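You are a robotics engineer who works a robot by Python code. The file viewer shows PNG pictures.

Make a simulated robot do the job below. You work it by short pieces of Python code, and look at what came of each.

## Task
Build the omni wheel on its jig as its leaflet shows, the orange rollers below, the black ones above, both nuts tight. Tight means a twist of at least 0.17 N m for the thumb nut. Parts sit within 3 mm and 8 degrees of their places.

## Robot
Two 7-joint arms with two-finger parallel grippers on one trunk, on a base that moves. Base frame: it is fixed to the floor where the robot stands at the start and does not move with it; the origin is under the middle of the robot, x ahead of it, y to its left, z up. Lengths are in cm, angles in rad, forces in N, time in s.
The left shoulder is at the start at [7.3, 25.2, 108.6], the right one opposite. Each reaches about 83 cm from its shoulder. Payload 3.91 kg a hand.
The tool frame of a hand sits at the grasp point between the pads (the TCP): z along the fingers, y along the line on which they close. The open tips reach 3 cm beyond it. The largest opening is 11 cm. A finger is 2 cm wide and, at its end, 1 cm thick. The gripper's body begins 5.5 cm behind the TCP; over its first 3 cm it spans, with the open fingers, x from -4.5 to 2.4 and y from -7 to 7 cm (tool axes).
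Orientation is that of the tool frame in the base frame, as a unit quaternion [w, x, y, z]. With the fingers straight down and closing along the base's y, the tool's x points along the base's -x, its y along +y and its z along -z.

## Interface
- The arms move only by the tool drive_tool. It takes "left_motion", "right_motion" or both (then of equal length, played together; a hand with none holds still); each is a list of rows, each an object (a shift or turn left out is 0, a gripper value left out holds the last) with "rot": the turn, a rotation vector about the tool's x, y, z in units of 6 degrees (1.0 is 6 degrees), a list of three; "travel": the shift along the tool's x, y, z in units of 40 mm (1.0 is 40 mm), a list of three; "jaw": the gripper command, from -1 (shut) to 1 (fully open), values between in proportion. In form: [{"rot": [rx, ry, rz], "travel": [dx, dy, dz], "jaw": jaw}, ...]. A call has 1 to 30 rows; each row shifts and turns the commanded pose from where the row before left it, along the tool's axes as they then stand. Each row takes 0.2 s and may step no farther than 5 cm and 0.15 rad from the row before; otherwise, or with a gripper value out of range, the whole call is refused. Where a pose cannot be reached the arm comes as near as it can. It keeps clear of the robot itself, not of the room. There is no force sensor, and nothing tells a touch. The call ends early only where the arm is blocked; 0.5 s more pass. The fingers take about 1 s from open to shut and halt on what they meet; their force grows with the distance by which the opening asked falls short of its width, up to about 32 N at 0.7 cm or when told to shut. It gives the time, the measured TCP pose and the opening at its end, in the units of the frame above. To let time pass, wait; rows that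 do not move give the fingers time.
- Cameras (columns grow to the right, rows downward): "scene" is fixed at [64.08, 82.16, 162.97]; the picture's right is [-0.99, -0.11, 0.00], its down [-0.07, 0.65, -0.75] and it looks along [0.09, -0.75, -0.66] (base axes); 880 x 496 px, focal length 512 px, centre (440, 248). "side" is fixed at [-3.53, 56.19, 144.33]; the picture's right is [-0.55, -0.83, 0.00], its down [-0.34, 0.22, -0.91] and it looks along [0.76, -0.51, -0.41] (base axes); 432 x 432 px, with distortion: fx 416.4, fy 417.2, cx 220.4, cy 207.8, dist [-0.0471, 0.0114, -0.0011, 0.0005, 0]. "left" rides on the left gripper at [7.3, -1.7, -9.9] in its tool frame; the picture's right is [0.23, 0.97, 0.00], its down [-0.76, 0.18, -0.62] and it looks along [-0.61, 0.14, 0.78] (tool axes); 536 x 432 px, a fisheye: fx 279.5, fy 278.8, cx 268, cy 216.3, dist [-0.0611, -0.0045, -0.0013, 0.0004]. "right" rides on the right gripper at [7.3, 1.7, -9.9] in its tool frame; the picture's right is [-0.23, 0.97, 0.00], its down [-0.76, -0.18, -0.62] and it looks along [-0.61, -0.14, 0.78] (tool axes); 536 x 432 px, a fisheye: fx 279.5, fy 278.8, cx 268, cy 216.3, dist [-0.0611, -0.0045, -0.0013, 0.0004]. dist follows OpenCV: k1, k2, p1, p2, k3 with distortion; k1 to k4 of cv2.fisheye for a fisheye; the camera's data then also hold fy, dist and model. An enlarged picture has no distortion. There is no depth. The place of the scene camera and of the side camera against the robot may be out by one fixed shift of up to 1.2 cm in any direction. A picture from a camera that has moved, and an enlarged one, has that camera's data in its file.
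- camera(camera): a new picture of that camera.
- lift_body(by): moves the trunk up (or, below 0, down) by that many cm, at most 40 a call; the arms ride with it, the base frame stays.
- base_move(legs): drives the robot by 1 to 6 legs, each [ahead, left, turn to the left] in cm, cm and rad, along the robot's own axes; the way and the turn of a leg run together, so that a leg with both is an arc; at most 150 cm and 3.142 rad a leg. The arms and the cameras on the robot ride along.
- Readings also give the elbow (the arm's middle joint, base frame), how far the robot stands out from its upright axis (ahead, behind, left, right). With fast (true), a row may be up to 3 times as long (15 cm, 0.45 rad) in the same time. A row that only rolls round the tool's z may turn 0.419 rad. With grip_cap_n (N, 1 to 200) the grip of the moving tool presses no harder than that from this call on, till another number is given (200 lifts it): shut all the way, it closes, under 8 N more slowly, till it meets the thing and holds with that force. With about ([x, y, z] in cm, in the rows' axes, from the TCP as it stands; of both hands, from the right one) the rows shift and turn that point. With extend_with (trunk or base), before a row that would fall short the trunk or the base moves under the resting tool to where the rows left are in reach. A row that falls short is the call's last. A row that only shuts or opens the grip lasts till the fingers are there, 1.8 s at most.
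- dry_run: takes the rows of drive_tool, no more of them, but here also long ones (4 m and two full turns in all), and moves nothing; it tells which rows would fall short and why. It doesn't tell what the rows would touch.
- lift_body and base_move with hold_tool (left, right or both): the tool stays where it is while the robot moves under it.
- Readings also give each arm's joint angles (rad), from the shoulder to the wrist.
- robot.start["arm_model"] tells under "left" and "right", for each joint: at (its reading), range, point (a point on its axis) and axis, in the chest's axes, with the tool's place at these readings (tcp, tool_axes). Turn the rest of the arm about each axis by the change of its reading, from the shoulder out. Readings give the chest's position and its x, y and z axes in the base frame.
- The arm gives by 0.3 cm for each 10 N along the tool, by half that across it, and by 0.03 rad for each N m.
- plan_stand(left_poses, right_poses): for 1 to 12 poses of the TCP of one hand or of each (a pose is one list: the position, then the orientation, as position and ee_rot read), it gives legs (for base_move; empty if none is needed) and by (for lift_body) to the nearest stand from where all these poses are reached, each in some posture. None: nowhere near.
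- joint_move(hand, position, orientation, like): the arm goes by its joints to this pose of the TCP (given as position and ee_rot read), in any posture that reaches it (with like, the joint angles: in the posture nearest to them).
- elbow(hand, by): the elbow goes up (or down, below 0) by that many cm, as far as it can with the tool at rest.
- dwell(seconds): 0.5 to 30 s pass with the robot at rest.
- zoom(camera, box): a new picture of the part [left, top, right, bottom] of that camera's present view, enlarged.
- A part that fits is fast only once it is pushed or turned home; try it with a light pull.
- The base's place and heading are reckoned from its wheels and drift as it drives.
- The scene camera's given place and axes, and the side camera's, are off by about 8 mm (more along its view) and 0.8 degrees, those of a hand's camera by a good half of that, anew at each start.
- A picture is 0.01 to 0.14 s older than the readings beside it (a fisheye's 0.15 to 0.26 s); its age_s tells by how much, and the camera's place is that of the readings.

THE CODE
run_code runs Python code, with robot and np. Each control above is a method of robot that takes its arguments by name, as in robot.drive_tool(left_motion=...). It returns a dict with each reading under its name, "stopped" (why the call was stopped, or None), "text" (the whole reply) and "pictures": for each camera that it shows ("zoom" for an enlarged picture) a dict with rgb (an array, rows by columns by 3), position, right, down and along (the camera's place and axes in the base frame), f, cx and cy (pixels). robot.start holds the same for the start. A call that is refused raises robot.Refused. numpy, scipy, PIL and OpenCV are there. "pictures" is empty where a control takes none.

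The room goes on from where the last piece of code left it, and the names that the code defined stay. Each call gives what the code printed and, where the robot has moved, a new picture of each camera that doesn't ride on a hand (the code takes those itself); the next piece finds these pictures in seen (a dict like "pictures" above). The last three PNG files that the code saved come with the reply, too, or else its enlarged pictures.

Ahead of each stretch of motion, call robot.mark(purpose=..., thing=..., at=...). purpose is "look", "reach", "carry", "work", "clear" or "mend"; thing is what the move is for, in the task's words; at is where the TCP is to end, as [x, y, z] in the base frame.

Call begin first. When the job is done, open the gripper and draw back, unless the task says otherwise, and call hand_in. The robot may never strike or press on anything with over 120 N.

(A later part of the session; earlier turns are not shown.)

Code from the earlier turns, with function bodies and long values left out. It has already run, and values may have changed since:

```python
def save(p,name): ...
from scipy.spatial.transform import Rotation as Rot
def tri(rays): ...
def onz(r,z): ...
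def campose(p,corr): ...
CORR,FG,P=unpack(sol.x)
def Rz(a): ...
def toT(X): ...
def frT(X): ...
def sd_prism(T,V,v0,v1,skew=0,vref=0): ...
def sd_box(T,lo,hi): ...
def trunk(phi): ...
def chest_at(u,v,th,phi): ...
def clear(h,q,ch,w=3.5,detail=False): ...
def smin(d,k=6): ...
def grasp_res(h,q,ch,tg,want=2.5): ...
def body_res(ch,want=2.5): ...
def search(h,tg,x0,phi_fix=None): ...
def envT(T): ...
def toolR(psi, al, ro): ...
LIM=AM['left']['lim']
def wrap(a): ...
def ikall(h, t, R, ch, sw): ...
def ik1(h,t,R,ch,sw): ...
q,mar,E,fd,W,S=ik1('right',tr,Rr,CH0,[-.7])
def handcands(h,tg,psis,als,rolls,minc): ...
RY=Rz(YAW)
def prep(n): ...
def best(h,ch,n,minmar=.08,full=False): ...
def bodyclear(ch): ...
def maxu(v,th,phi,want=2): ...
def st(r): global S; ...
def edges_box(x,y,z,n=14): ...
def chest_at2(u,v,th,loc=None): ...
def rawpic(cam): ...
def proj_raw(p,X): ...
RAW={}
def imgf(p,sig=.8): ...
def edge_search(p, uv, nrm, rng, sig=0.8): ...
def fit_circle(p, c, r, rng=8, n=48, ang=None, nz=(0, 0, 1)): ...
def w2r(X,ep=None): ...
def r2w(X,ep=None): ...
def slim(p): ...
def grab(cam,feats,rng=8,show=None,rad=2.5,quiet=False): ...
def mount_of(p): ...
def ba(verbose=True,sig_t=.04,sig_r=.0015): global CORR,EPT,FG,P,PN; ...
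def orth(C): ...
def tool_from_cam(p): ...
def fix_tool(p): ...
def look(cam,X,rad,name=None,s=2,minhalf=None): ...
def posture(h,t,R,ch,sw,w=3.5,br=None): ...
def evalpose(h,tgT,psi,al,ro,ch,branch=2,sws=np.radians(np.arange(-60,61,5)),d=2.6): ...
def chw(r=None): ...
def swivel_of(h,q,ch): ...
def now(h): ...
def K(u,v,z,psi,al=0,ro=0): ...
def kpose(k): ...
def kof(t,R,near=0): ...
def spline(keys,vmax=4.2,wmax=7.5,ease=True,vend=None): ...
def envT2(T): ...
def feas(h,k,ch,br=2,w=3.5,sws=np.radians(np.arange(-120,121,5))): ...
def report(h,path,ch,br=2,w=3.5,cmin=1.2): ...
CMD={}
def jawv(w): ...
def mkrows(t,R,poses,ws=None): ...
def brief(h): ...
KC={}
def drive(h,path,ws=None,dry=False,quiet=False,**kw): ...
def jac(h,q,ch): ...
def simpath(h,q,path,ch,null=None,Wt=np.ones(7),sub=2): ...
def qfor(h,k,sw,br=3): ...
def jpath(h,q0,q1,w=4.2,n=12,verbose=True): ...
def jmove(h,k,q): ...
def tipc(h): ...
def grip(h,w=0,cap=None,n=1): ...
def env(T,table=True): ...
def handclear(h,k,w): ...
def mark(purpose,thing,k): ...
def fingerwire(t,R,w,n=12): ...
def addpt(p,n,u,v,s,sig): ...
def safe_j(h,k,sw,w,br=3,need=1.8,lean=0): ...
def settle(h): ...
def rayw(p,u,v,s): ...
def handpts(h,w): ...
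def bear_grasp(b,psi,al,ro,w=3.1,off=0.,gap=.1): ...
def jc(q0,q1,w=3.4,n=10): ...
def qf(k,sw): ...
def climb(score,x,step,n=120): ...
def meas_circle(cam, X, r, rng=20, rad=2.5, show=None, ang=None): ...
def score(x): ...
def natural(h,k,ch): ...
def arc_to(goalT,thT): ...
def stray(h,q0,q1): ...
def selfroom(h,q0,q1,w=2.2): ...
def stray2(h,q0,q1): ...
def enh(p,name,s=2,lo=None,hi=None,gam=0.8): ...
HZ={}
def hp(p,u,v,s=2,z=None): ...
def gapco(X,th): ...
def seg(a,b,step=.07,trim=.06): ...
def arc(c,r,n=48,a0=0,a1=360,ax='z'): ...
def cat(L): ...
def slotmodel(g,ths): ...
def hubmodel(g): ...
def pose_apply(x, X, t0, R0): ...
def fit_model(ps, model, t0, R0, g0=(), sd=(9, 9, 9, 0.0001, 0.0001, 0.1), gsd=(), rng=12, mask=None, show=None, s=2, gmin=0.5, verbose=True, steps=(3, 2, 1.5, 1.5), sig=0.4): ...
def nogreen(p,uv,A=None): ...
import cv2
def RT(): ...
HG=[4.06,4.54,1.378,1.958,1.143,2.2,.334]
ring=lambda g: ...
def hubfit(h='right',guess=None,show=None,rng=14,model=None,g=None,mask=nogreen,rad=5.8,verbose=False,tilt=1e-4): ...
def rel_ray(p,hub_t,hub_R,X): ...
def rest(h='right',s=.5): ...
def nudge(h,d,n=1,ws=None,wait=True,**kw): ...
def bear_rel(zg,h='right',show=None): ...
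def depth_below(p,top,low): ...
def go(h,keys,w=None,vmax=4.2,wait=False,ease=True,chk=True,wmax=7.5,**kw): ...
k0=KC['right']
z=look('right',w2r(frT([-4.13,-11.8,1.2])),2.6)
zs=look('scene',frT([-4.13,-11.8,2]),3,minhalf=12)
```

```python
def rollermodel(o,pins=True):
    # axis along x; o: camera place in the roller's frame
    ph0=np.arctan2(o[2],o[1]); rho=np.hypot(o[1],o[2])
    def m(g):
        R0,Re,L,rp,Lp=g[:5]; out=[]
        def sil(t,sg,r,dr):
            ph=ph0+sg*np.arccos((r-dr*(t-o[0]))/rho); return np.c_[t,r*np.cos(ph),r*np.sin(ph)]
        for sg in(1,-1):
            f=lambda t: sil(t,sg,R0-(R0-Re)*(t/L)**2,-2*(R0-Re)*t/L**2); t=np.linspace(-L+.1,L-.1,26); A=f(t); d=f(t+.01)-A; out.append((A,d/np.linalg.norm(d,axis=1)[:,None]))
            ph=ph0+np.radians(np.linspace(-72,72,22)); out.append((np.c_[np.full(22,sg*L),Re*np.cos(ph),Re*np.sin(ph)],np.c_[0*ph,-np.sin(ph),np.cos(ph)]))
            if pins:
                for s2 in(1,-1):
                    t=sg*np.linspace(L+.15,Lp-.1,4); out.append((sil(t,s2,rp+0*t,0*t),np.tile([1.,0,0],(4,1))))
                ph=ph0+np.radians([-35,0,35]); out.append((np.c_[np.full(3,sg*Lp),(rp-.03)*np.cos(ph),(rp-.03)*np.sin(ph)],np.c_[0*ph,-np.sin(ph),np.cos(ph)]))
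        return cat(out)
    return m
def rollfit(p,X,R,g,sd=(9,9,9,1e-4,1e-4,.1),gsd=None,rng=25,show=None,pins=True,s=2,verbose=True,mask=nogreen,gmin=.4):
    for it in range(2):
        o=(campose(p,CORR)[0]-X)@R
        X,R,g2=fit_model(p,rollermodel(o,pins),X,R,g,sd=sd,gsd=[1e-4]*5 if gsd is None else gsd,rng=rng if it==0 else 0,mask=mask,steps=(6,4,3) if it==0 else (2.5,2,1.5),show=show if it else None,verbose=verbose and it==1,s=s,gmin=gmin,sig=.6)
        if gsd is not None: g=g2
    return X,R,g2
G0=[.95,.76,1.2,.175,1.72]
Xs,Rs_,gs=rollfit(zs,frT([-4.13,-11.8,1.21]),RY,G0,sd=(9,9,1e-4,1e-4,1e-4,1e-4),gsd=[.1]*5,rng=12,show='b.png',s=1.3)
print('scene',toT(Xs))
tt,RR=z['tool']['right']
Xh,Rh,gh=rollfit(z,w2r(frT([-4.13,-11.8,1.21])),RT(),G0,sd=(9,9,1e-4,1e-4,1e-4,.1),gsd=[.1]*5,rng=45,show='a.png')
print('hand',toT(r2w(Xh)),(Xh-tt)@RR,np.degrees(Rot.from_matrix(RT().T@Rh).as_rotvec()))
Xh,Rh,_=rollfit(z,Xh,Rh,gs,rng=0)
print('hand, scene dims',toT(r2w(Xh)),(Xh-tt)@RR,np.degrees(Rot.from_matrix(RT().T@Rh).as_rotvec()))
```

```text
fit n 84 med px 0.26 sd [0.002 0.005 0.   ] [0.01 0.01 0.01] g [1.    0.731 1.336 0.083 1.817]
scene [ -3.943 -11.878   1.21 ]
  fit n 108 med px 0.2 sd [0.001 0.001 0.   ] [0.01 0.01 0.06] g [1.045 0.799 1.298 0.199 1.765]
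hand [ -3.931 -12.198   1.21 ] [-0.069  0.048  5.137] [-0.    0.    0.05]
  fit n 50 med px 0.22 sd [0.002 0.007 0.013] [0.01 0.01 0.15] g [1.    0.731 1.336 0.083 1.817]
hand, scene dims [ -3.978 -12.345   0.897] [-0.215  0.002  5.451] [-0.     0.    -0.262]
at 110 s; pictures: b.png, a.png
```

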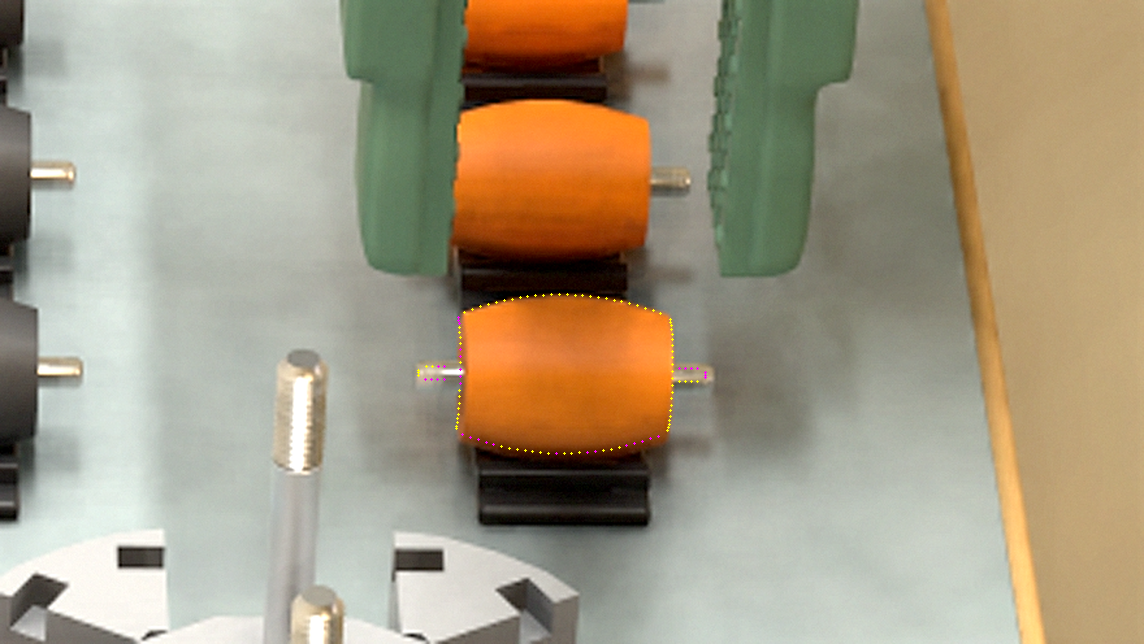

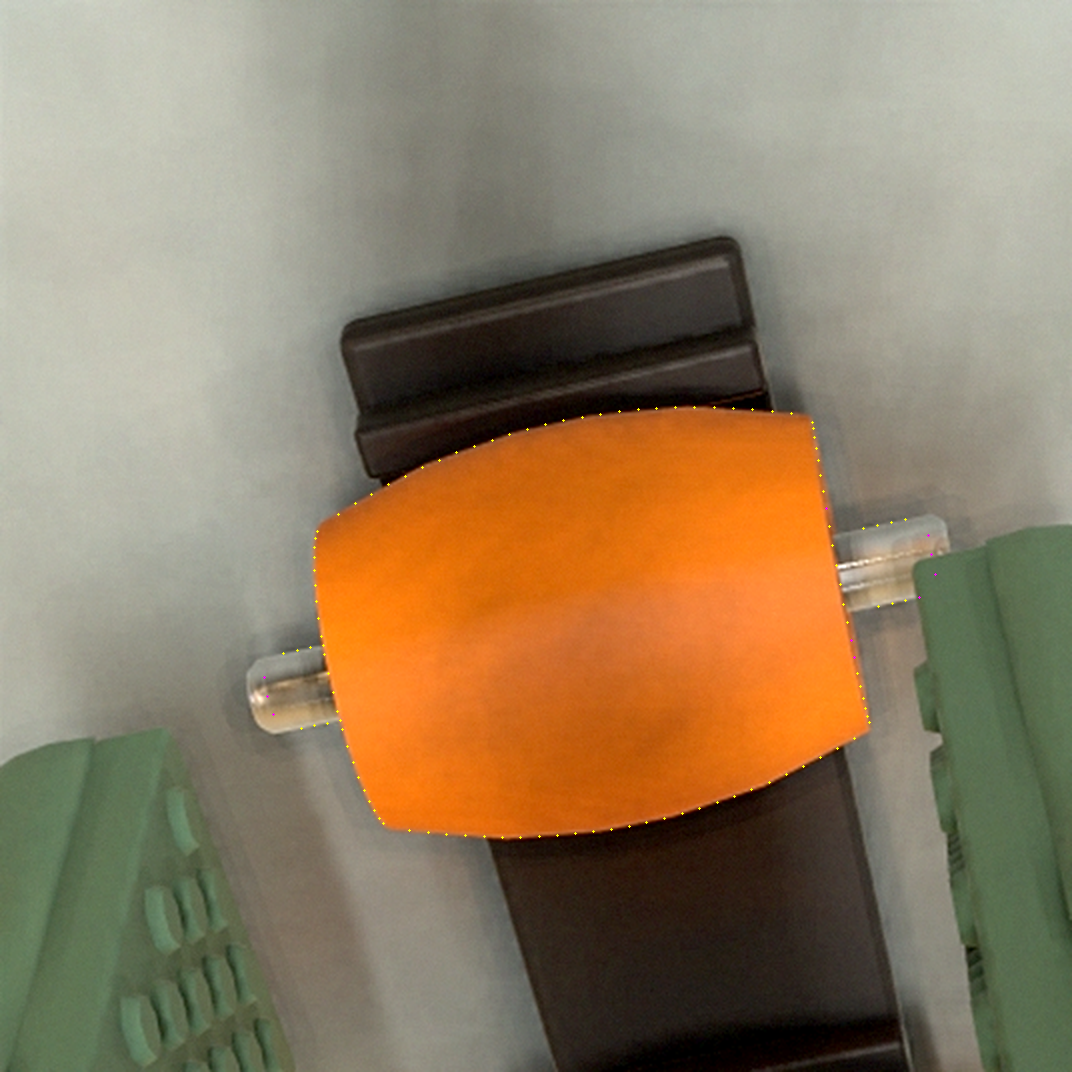

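```python
GR=[1.048,.8,1.3,.2,1.85]
def tdelta(h,d):  # tool-axes shift -> table axes
    return (CMD[h][1]@np.asarray(d,float))@RY
RXT=np.array([[0,1,0],[1,0,0],[0,0,-1.]]).T   # roller axes in the tool frame: axis along tool y
def roll_in_tool(h,guess,show=None,rng=30,pins=True,sd=(9,9,9,1e-4,1e-4,.1),verbose=False,gmin=.4):
    now(h); tt,RR=tool_from_cam(RAW[h][1]); X=tt+RR@np.array(guess,float); p=look(h,X,2.4)
    X,R,_=rollfit(p,X,RR@RXT,GR,sd=sd,rng=rng,show=show,pins=pins,verbose=verbose); ax=RR.T@R[:,0]
    return (X-tt)@RR,np.degrees([np.arctan2(ax[0],ax[1]),np.arcsin(ax[2])]),X,R
r0=roll_in_tool('right',[0,0,5.15],verbose=True); print(r0[:2])
d=tdelta('right',r0[0]-[0,0,3.27]); print(d)
k0=KC['right'].copy(); drive('right',np.array([k0+np.r_[d[:2],d[2]*f,0,0,0] for f in(.5,.85,1)]),quiet=True); rest(); brief('right')
r1=roll_in_tool('right',[0,0,3.27],show='a.png',verbose=True); print(r1[:2])
zs=look('scene',frT([-4.13,-11.8,2]),3,minhalf=12); enh(zs,'b.png',1.3)
```

```text
fit n 111 med px 0.22 sd [0.001 0.004 0.008] [0.01 0.01 0.06] g [1.048 0.8   1.3   0.2   1.85 ]
(array([-0.083,  0.044,  5.163]), array([-0.4  ,  0.001]))
[ 0.044 -0.083 -1.893]
t=111.5 stopped=None k=[ -3.84 -12.13   1.46 -89.65  -0.16   0.08] w=3.26 sw=-82 q=[ 1.74  0.87 -1.84  2.08 -1.83  1.3  -0.66] chest=[ 34.3   0.7 122.2] err=[ 0.25 -0.24 -0.05] [-0.16  0.08  0.35]
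  fit n 103 med px 0.22 sd [0.002 0.004 0.008] [0.01 0.01 0.07] g [1.048 0.8   1.3   0.2   1.85 ]
(array([-0.089, -0.082,  3.284]), array([-0.347, -0.   ]))
at 112 s; pictures: scene, side, a.png, b.png
```

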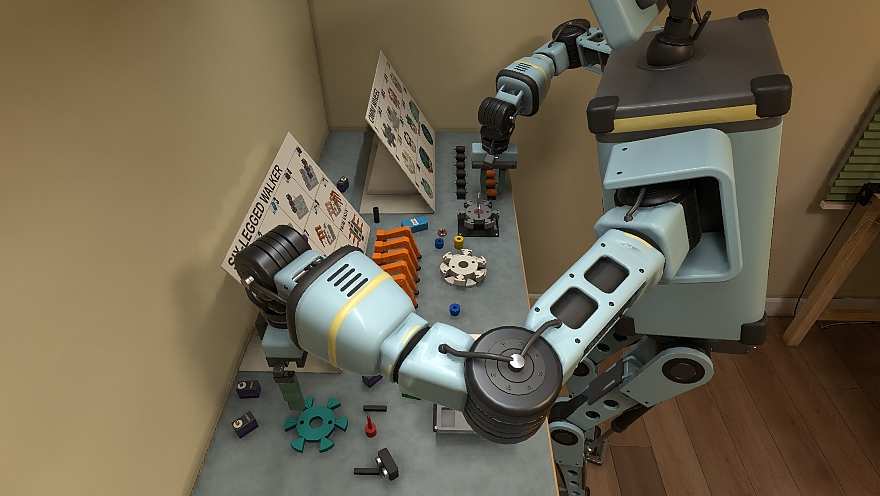

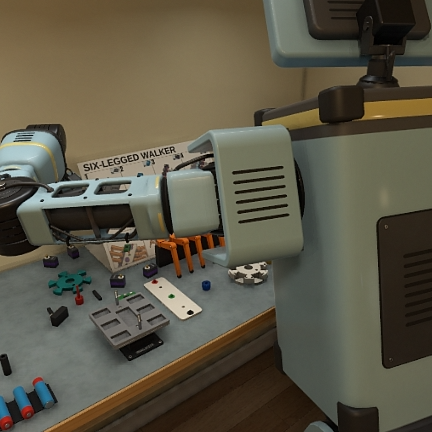

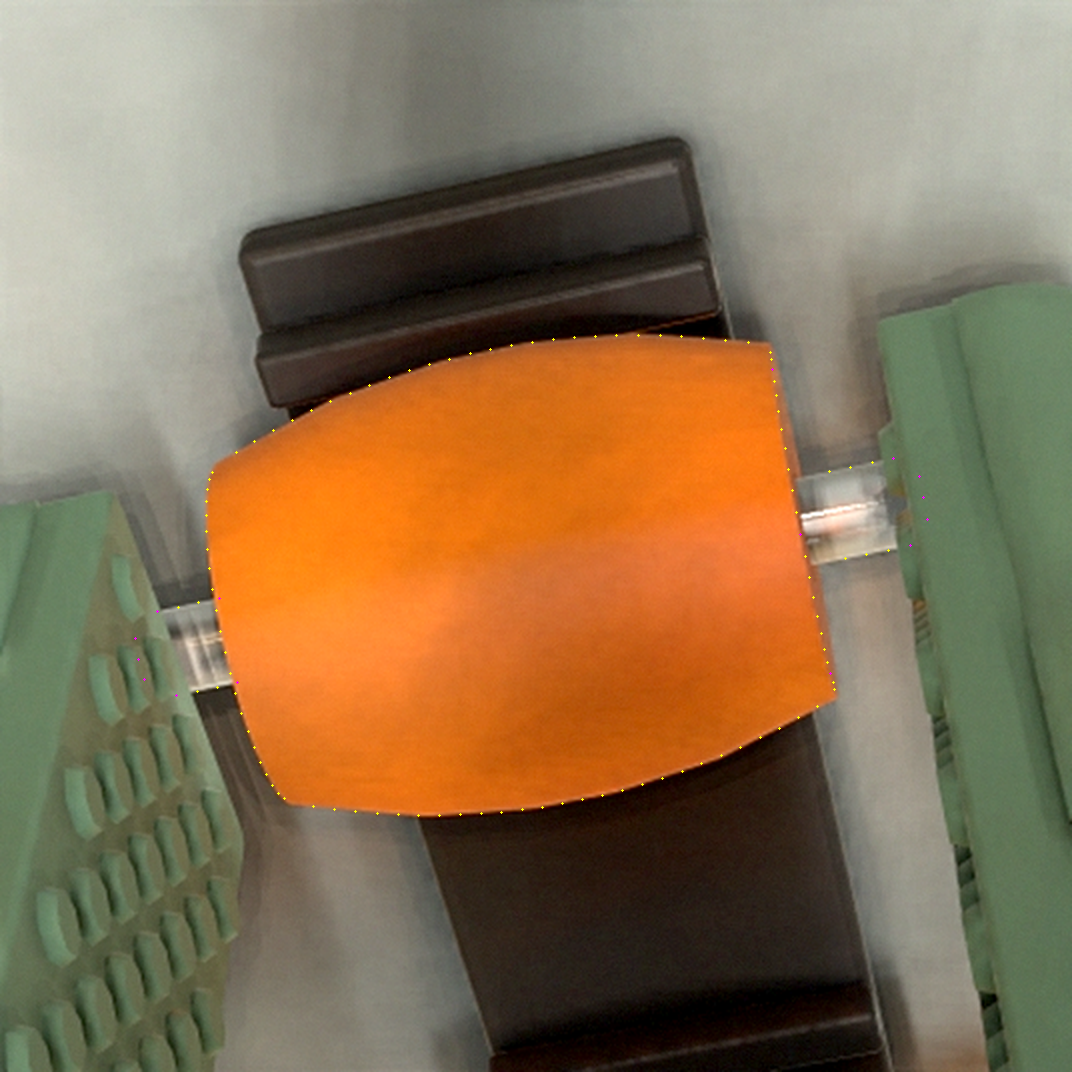

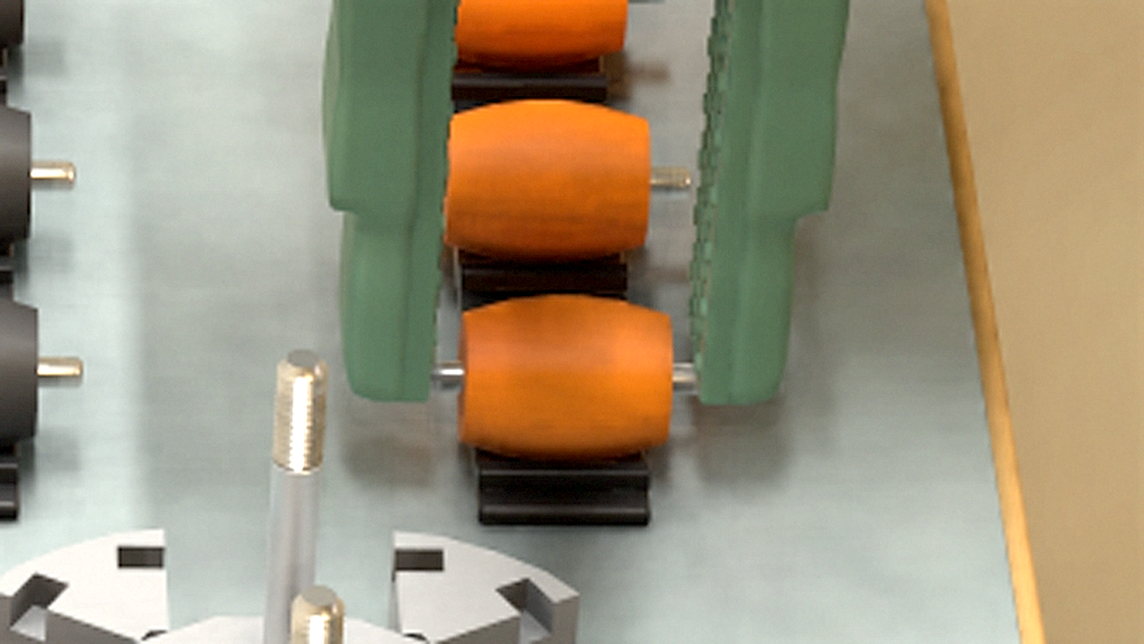

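```python
grip('right',0,cap=12); rest()
r2=roll_in_tool('right',[0,0,3.27],show='a.png',verbose=True,pins=False); print(r2[:2])
zs=look('scene',frT([-4.13,-11.8,2]),3,minhalf=12); enh(zs,'b.png',1.3)
```

```text
t=113.0 stopped=None k=[ -3.94 -12.15   1.54 -89.81  -0.07   0.12] w=2.54 sw=-81 q=[ 1.75  0.87 -1.86  2.08 -1.83  1.29 -0.66] chest=[ 34.3   0.7 122.3] err=[ 0.15 -0.26  0.03] [-0.07  0.12  0.19]
  fit n 71 med px 0.38 sd [0.003 0.006 0.011] [0.01 0.01 0.14] g [1.048 0.8   1.3   0.2   1.85 ]
(array([-0.096,  0.021,  3.328]), array([-0.924,  0.001]))
at 114 s; pictures: scene, side, a.png, b.png
```

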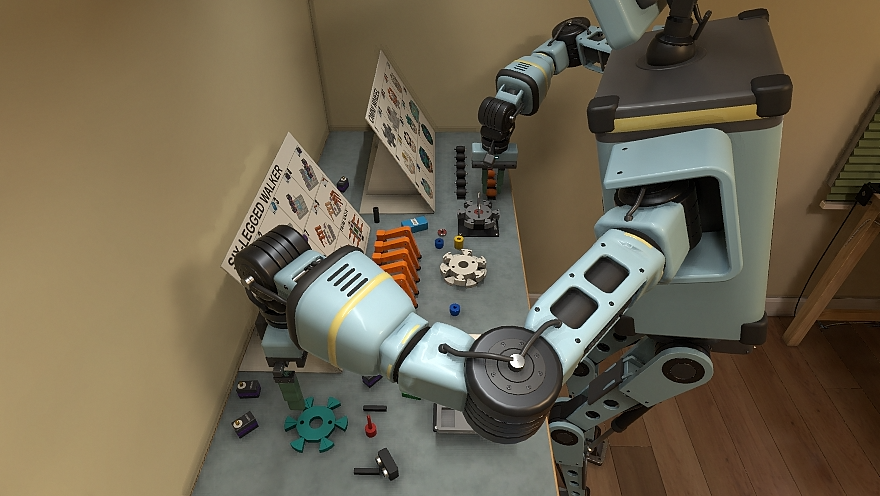

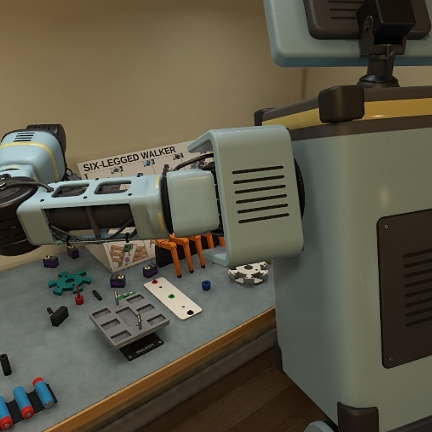

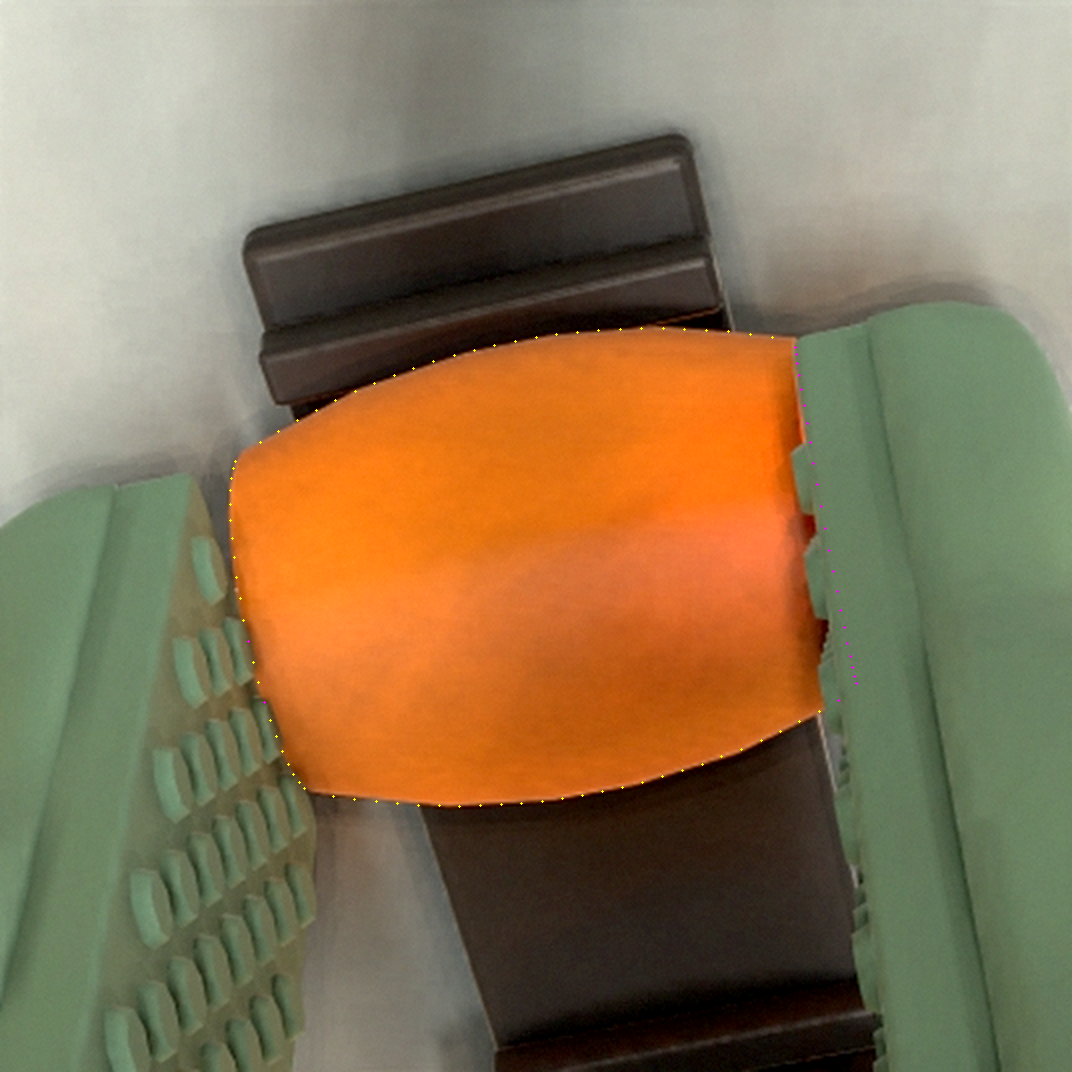

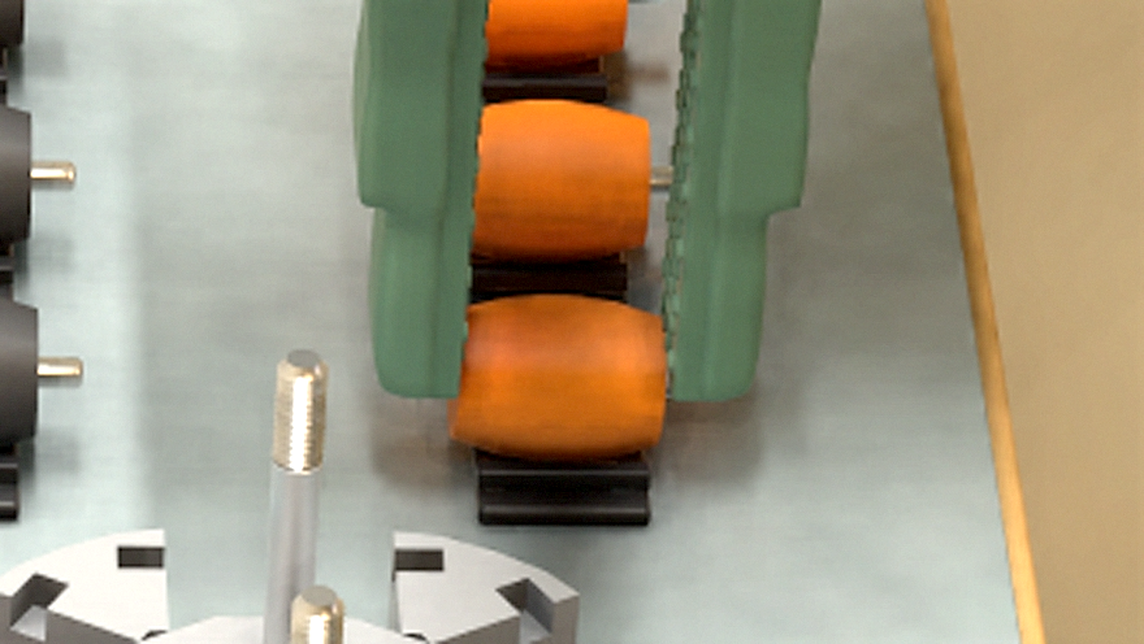

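```python
HZT=3.72; HC=np.array([.02,.0])
def slotK(th,z,psi,off=(0,0)):
    c=HC+4.3*np.array([np.cos(np.radians(th)),np.sin(np.radians(th))]); k=K(c[0],c[1],z,psi); R=kpose(k)[1]
    k[:2]-=((R@np.array([off[0],off[1],0]))@RY)[:2]; return k
def noorange(p,uv,A=None):
    a=p.get('_om')
    if a is None:
        im=cv2.GaussianBlur(np.asarray(p['rgb']).astype(float),(0,0),1.2); m=(im[...,0]>1.6*im[...,1])&(im[...,0]>2.5*im[...,2])&(im[...,0]>30); a=p['_om']=cv2.dilate(m.astype(np.uint8),np.ones((7,7),np.uint8))>0
    H,W=a.shape; return ~a[np.clip(uv[:,1].astype(int),0,H-1),np.clip(uv[:,0].astype(int),0,W-1)]&nogreen(p,uv)
def align(th,guess,show=True,model=None,g=None,zc=None,mask=noorange,rng=20,gmin=.4):
    X=w2r(frT([*HC,HZT if zc is None else zc]))
    a=hubfit('right',guess=X,mask=mask,show='a.png' if show else None,verbose=True,rng=rng,model=model,g=g)
    r=roll_in_tool('right',guess,pins=False,show='b.png' if show else None,rng=10,verbose=True,gmin=gmin)
    Q=a[3]@Rz(np.radians(th)); d=(r[2]-a[2])@Q-[4.3,0,0]; ax=Q.T@r[3][:,0]; ax*=np.sign(ax[1]); yaw=np.degrees(np.arctan2(-ax[0],ax[1]))
    tt,RR=a[4]['tool']['right']; ty=Q.T@RR[:,1]; ty*=np.sign(ty[1]); tyaw=np.degrees(np.arctan2(-ty[0],ty[1]))
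    print('roller in tool',r[0].round(3),r[1].round(2),'| rel slot (radial, axial, up)',d.round(3),'yaw',round(yaw,2),'tool yaw',round(tyaw,2),'| hub',toT(r2w(a[2])).round(2))
    return d,yaw,tyaw,r[0]
mark('carry','orange roller',slotK(-90,3.8,-90))
k0=KC['right'].copy(); kh=slotK(-90,5.2,-90,(-.09,0))
go('right',[k0+[0,.1,2,0,0,0],K(-2.6,-9,6.2,-90),kh+[-.3,-.5,1.3,0,0,0],kh+[0,0,.6,0,0,0],kh],wait=True)
al=align(-90,r2[0]); zs=look('scene',P['ctr']+RY@[0,-3,1],4.5); enh(zs,'c.png',1.3)
```

```text
t=115.5 stopped=None k=[  0.17  -4.55   5.22 -89.9   -0.22  -0.22] w=2.54 sw=-84 q=[ 1.8   0.62 -1.79  2.01 -1.74  1.36 -0.51] chest=[ 34.2   0.7 122.2] err=[ 0.14 -0.33  0.02] [-0.22 -0.22  0.1 ]
  fit n 376 med px 0.07 sd [0.001 0.001 0.003] [0.01 0.01 0.01] g [4.06  4.54  1.378 1.958 1.143 2.2   0.334]
  fit n 69 med px 0.47 sd [0.002 0.006 0.01 ] [0.01 0.01 0.13] g [1.048 0.8   1.3   0.2   1.85 ]
roller in tool [-0.126  0.002  3.393] [-1.13  0.  ] | rel slot (radial, axial, up) [-0.014  0.166  1.056] yaw -1.0 tool yaw 0.13 | hub [-0.   -0.47  3.75]
at 116 s; pictures: scene, side, a.png, b.png, c.png
```

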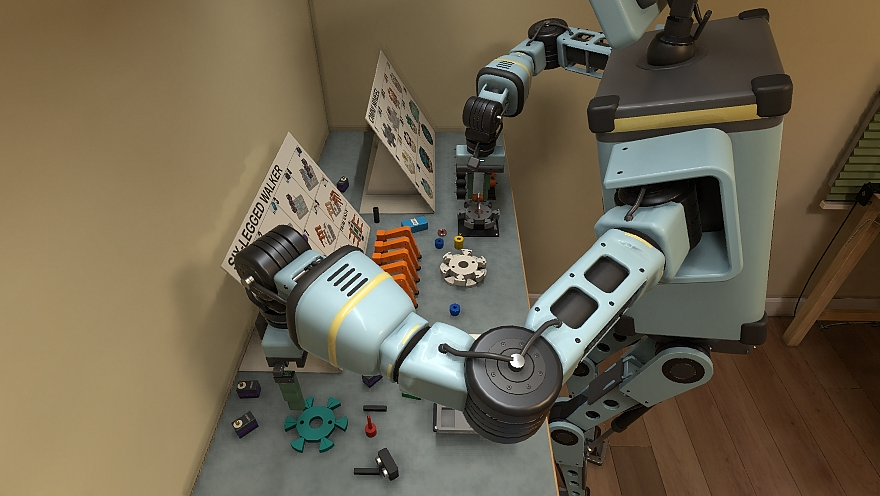

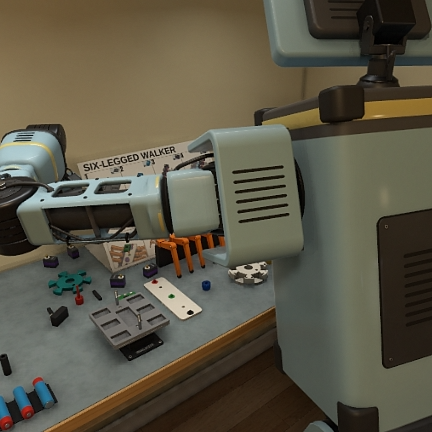

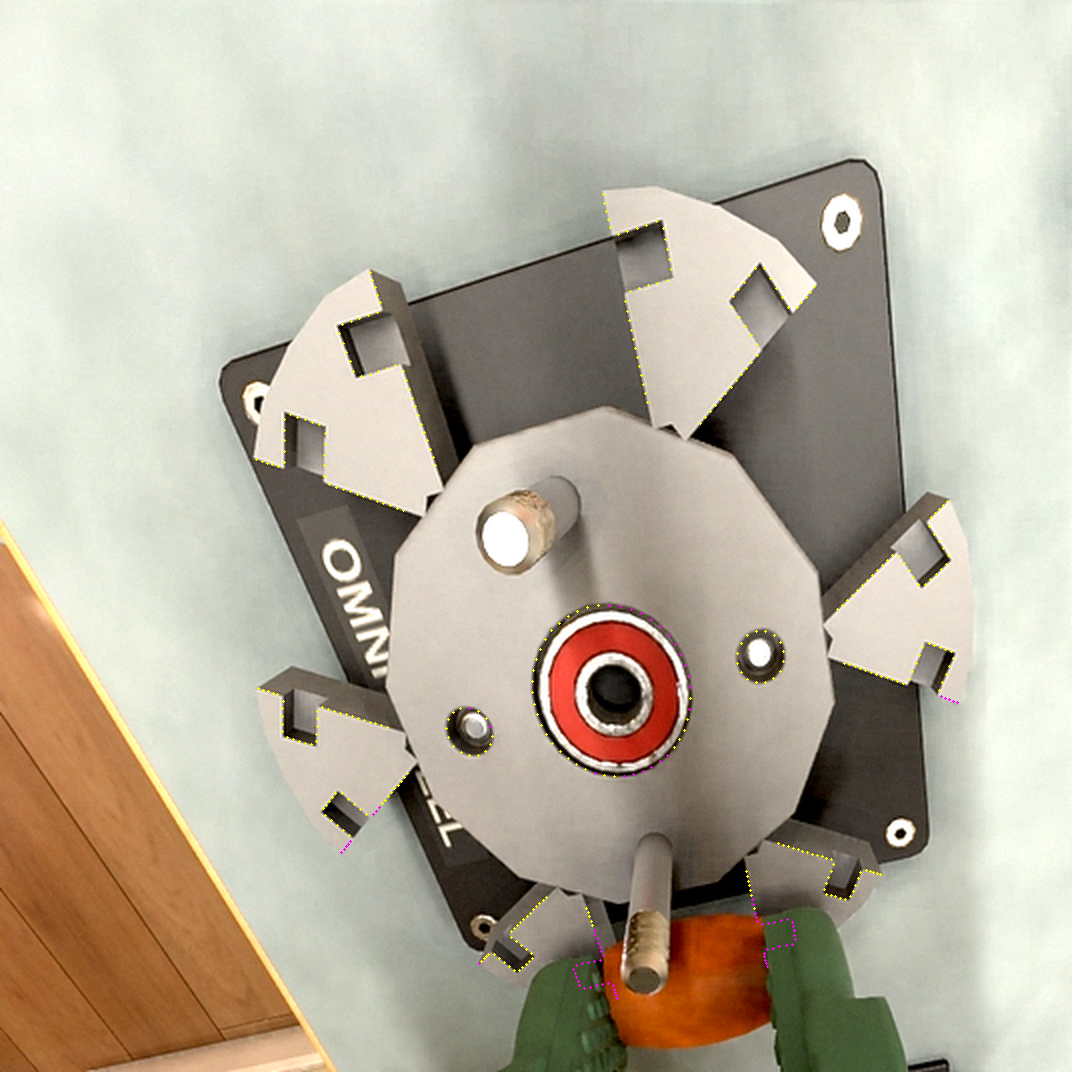

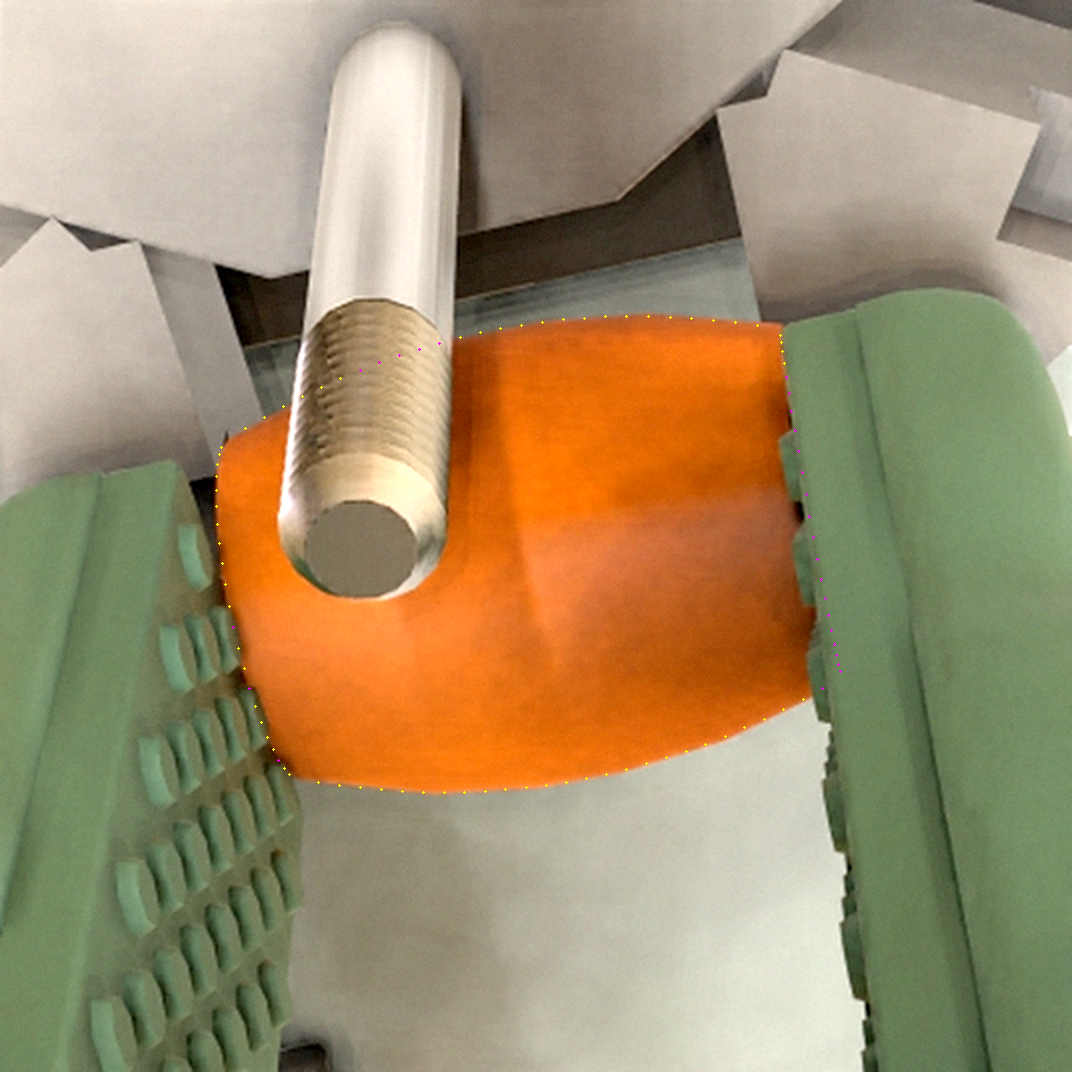

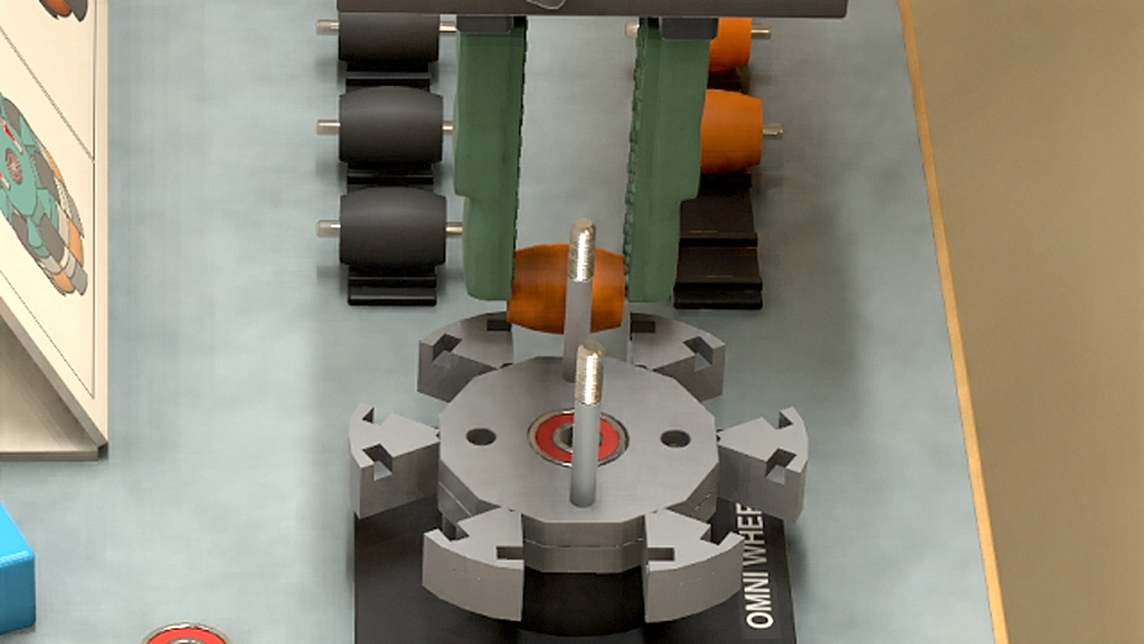

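```python
def scene_check(th,d,show='c.png',model=None,g=None,zc=None):
    C0=frT([*HC,HZT if zc is None else zc]); Q=RY@Rz(np.radians(th)); g=HG if g is None else g
    zs=look('scene',C0+Q@[2,0,.5],4.8)
    ts,Rs,_=fit_model(zs,model or hubmodel,C0,RY,g,sd=(9,9,1e-4,1e-4,1e-4,.1),gsd=[1e-4]*len(g),rng=6,mask=noorange,verbose=False)
    Q=Rs@Rz(np.radians(th)); X=ts+Q@(np.array(d)+[4.3,0,0])
    X2,R2,_=rollfit(zs,X,Q@Rz(np.pi/2),GR,sd=(9,9,1e-4,1e-4,1e-4,1e-4),rng=5,pins=False,show=show,s=1.3,verbose=False)
    return rel_ray(zs,ts,Q,X2),(X2-ts)@Q-[4.3,0,0]
ry,ds=scene_check(-90,al[0]); print('scene says',ds.round(3))
r=roll_in_tool('right',al[3],pins=False,sd=(9,9,9,.1,.1,.1),verbose=True,rng=5,show='b.png'); print(r[:2])
a=hubfit('right',guess=w2r(frT([0,-.47,HZT])),mask=noorange); Q=a[3]@Rz(np.radians(-90))
X,e=tri([ry,rel_ray(a[4],a[2],Q,r[2])]); tt,RR=a[4]['tool']['right']; print('tri',(X-[4.3,0,0]).round(3),e,'in tool',((a[2]+Q@X-tt)@RR).round(3))
```

```text
scene says [-0.029  0.195  1.056]
  fit n 67 med px 0.23 sd [0.004 0.009 0.016] [1.38 0.38 0.16] g [1.048 0.8   1.3   0.2   1.85 ]
(array([-0.109,  0.02 ,  3.356]), array([-0.181, -1.835]))
tri [-0.001  0.185  1.037] [0.01, 0.01] in tool [-0.139  0.019  3.413]
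at 116 s; pictures: c.png, b.png
```

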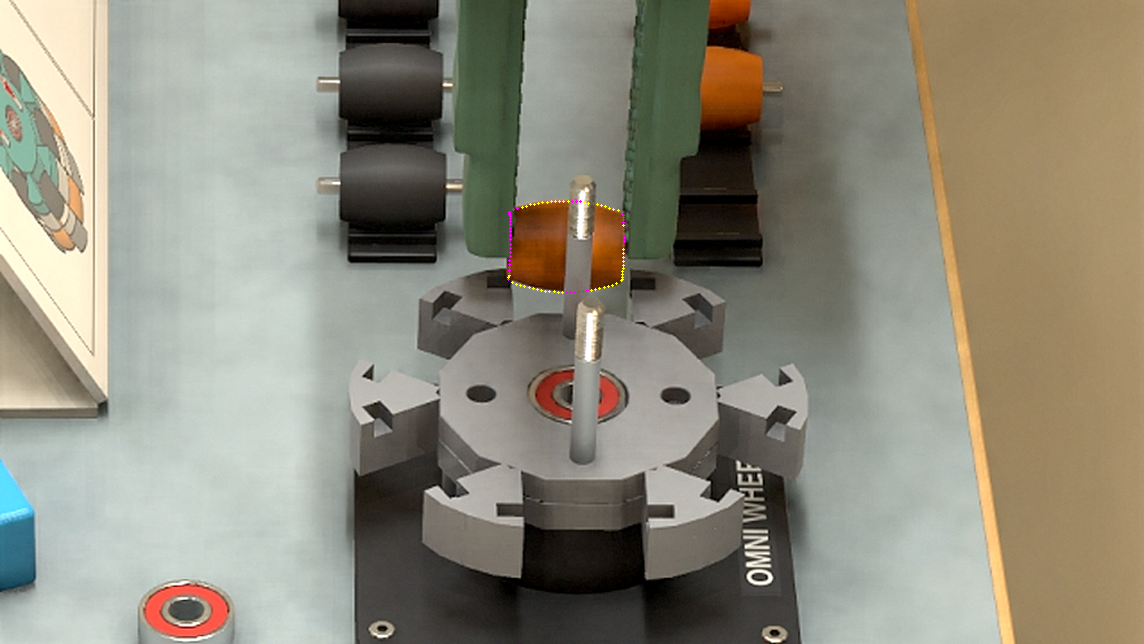

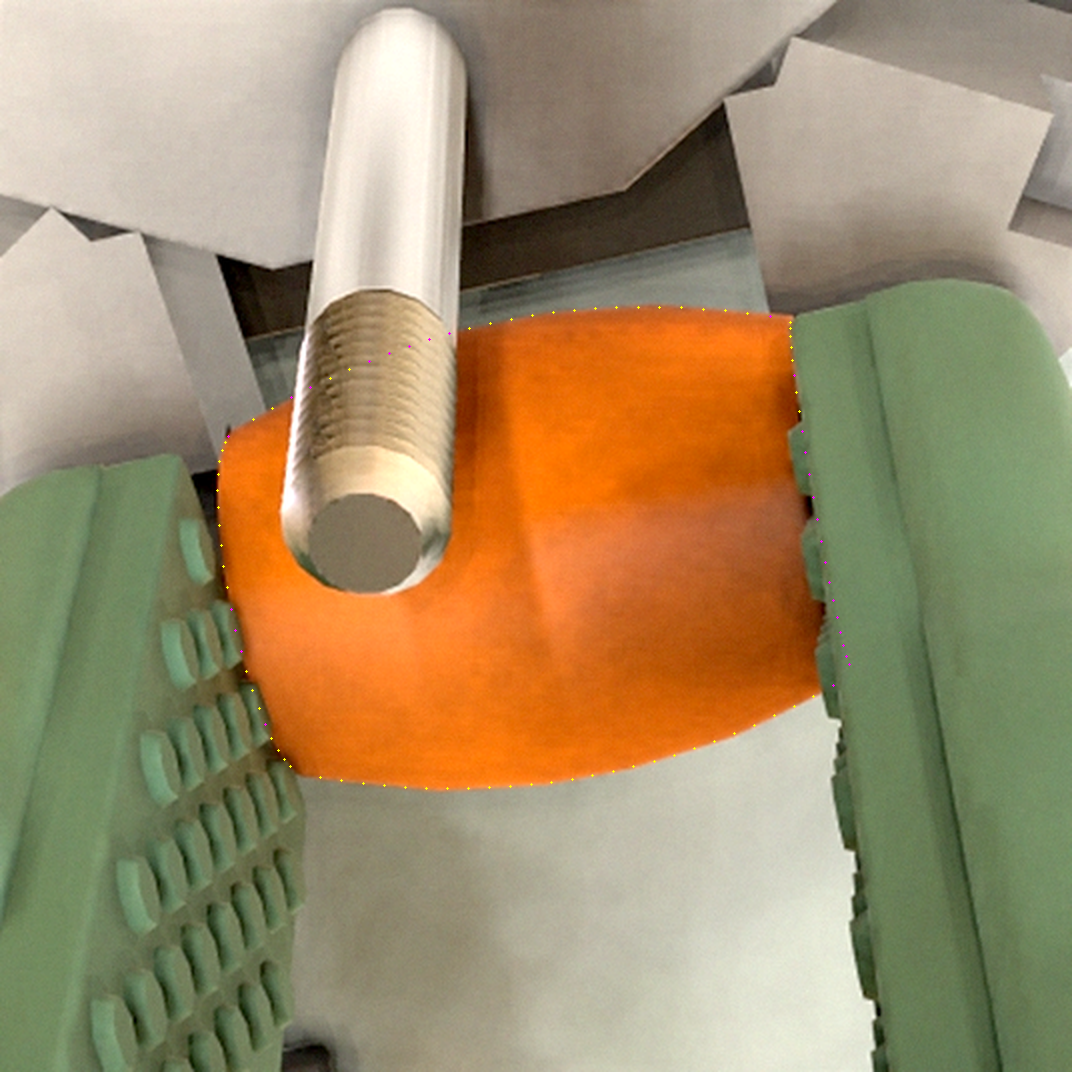

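```python
def lower(th,d,zend=-.22,dpsi=0):
    e=Rz(np.radians(th)); c=-(e@np.array([d[0],d[1],0])); k0=KC['right'].copy(); dz=zend-d[2]
    drive('right',np.array([k0+[c[0],c[1],z,dpsi,0,0] for z in(min(-.05,.98-d[2]),dz*.4,dz*.75,dz)]),quiet=True); rest(); brief('right')
mark('work','orange roller',slotK(-90,3.85,-90))
lower(-90,[-.01,.18,1.06])
def align(th,guess,show=True,model=None,g=None,zc=None,mask=noorange,rng=20,gmin=.4):
    X=w2r(frT([*HC,HZT if zc is None else zc]))+(now('right')[0]-CMD['right'][0] if 'right' in CMD else 0)*np.array([.7,.7,0])
    a=hubfit('right',guess=X,mask=mask,show='a.png' if show else None,verbose=True,rng=rng,model=model,g=g)
    r=roll_in_tool('right',guess,pins=False,show='b.png' if show else None,rng=10,verbose=True,gmin=gmin,sd=(9,9,.3,.03,.03,.02))
    Q=a[3]@Rz(np.radians(th)); d=(r[2]-a[2])@Q-[4.3,0,0]; ax=Q.T@r[3][:,0]; ax*=np.sign(ax[1]); yaw=np.degrees(np.arctan2(-ax[0],ax[1]))
    tt,RR=a[4]['tool']['right']; ty=Q.T@RR[:,1]; ty*=np.sign(ty[1]); tyaw=np.degrees(np.arctan2(-ty[0],ty[1]))
    print('roller in tool',r[0].round(3),r[1].round(2),'| rel slot (radial, axial, up)',d.round(3),'yaw',round(yaw,2),'tool yaw',round(tyaw,2),'| hub',toT(r2w(a[2])).round(2))
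    return d,yaw,tyaw,r[0]
al=align(-90,al[3]); zs=look('scene',P['ctr']+RY@[0,-3,1],4.5); enh(zs,'c.png',1.3)
```

```text
t=117.5 stopped=None k=[ -0.09  -4.48   3.93 -89.9   -0.12  -0.15] w=2.54 sw=-84 q=[ 1.78  0.62 -1.8   2.01 -1.76  1.35 -0.5 ] chest=[ 34.2   0.7 122.2] err=[ 0.06 -0.25  0.01] [-0.12 -0.15  0.1 ]
  fit n 364 med px 0.09 sd [0.001 0.001 0.003] [0.01 0.01 0.01] g [4.06  4.54  1.378 1.958 1.143 2.2   0.334]
  fit n 57 med px 0.24 sd [0.003 0.006 0.01 ] [1.7  0.34 0.17] g [1.048 0.8   1.3   0.2   1.85 ]
roller in tool [-0.102  0.025  3.345] [ 0.   -1.89] | rel slot (radial, axial, up) [-0.052 -0.065 -0.177] yaw 0.14 tool yaw 0.13 | hub [-0.02 -0.41  3.71]
at 118 s; pictures: scene, side, a.png, b.png, c.png
```

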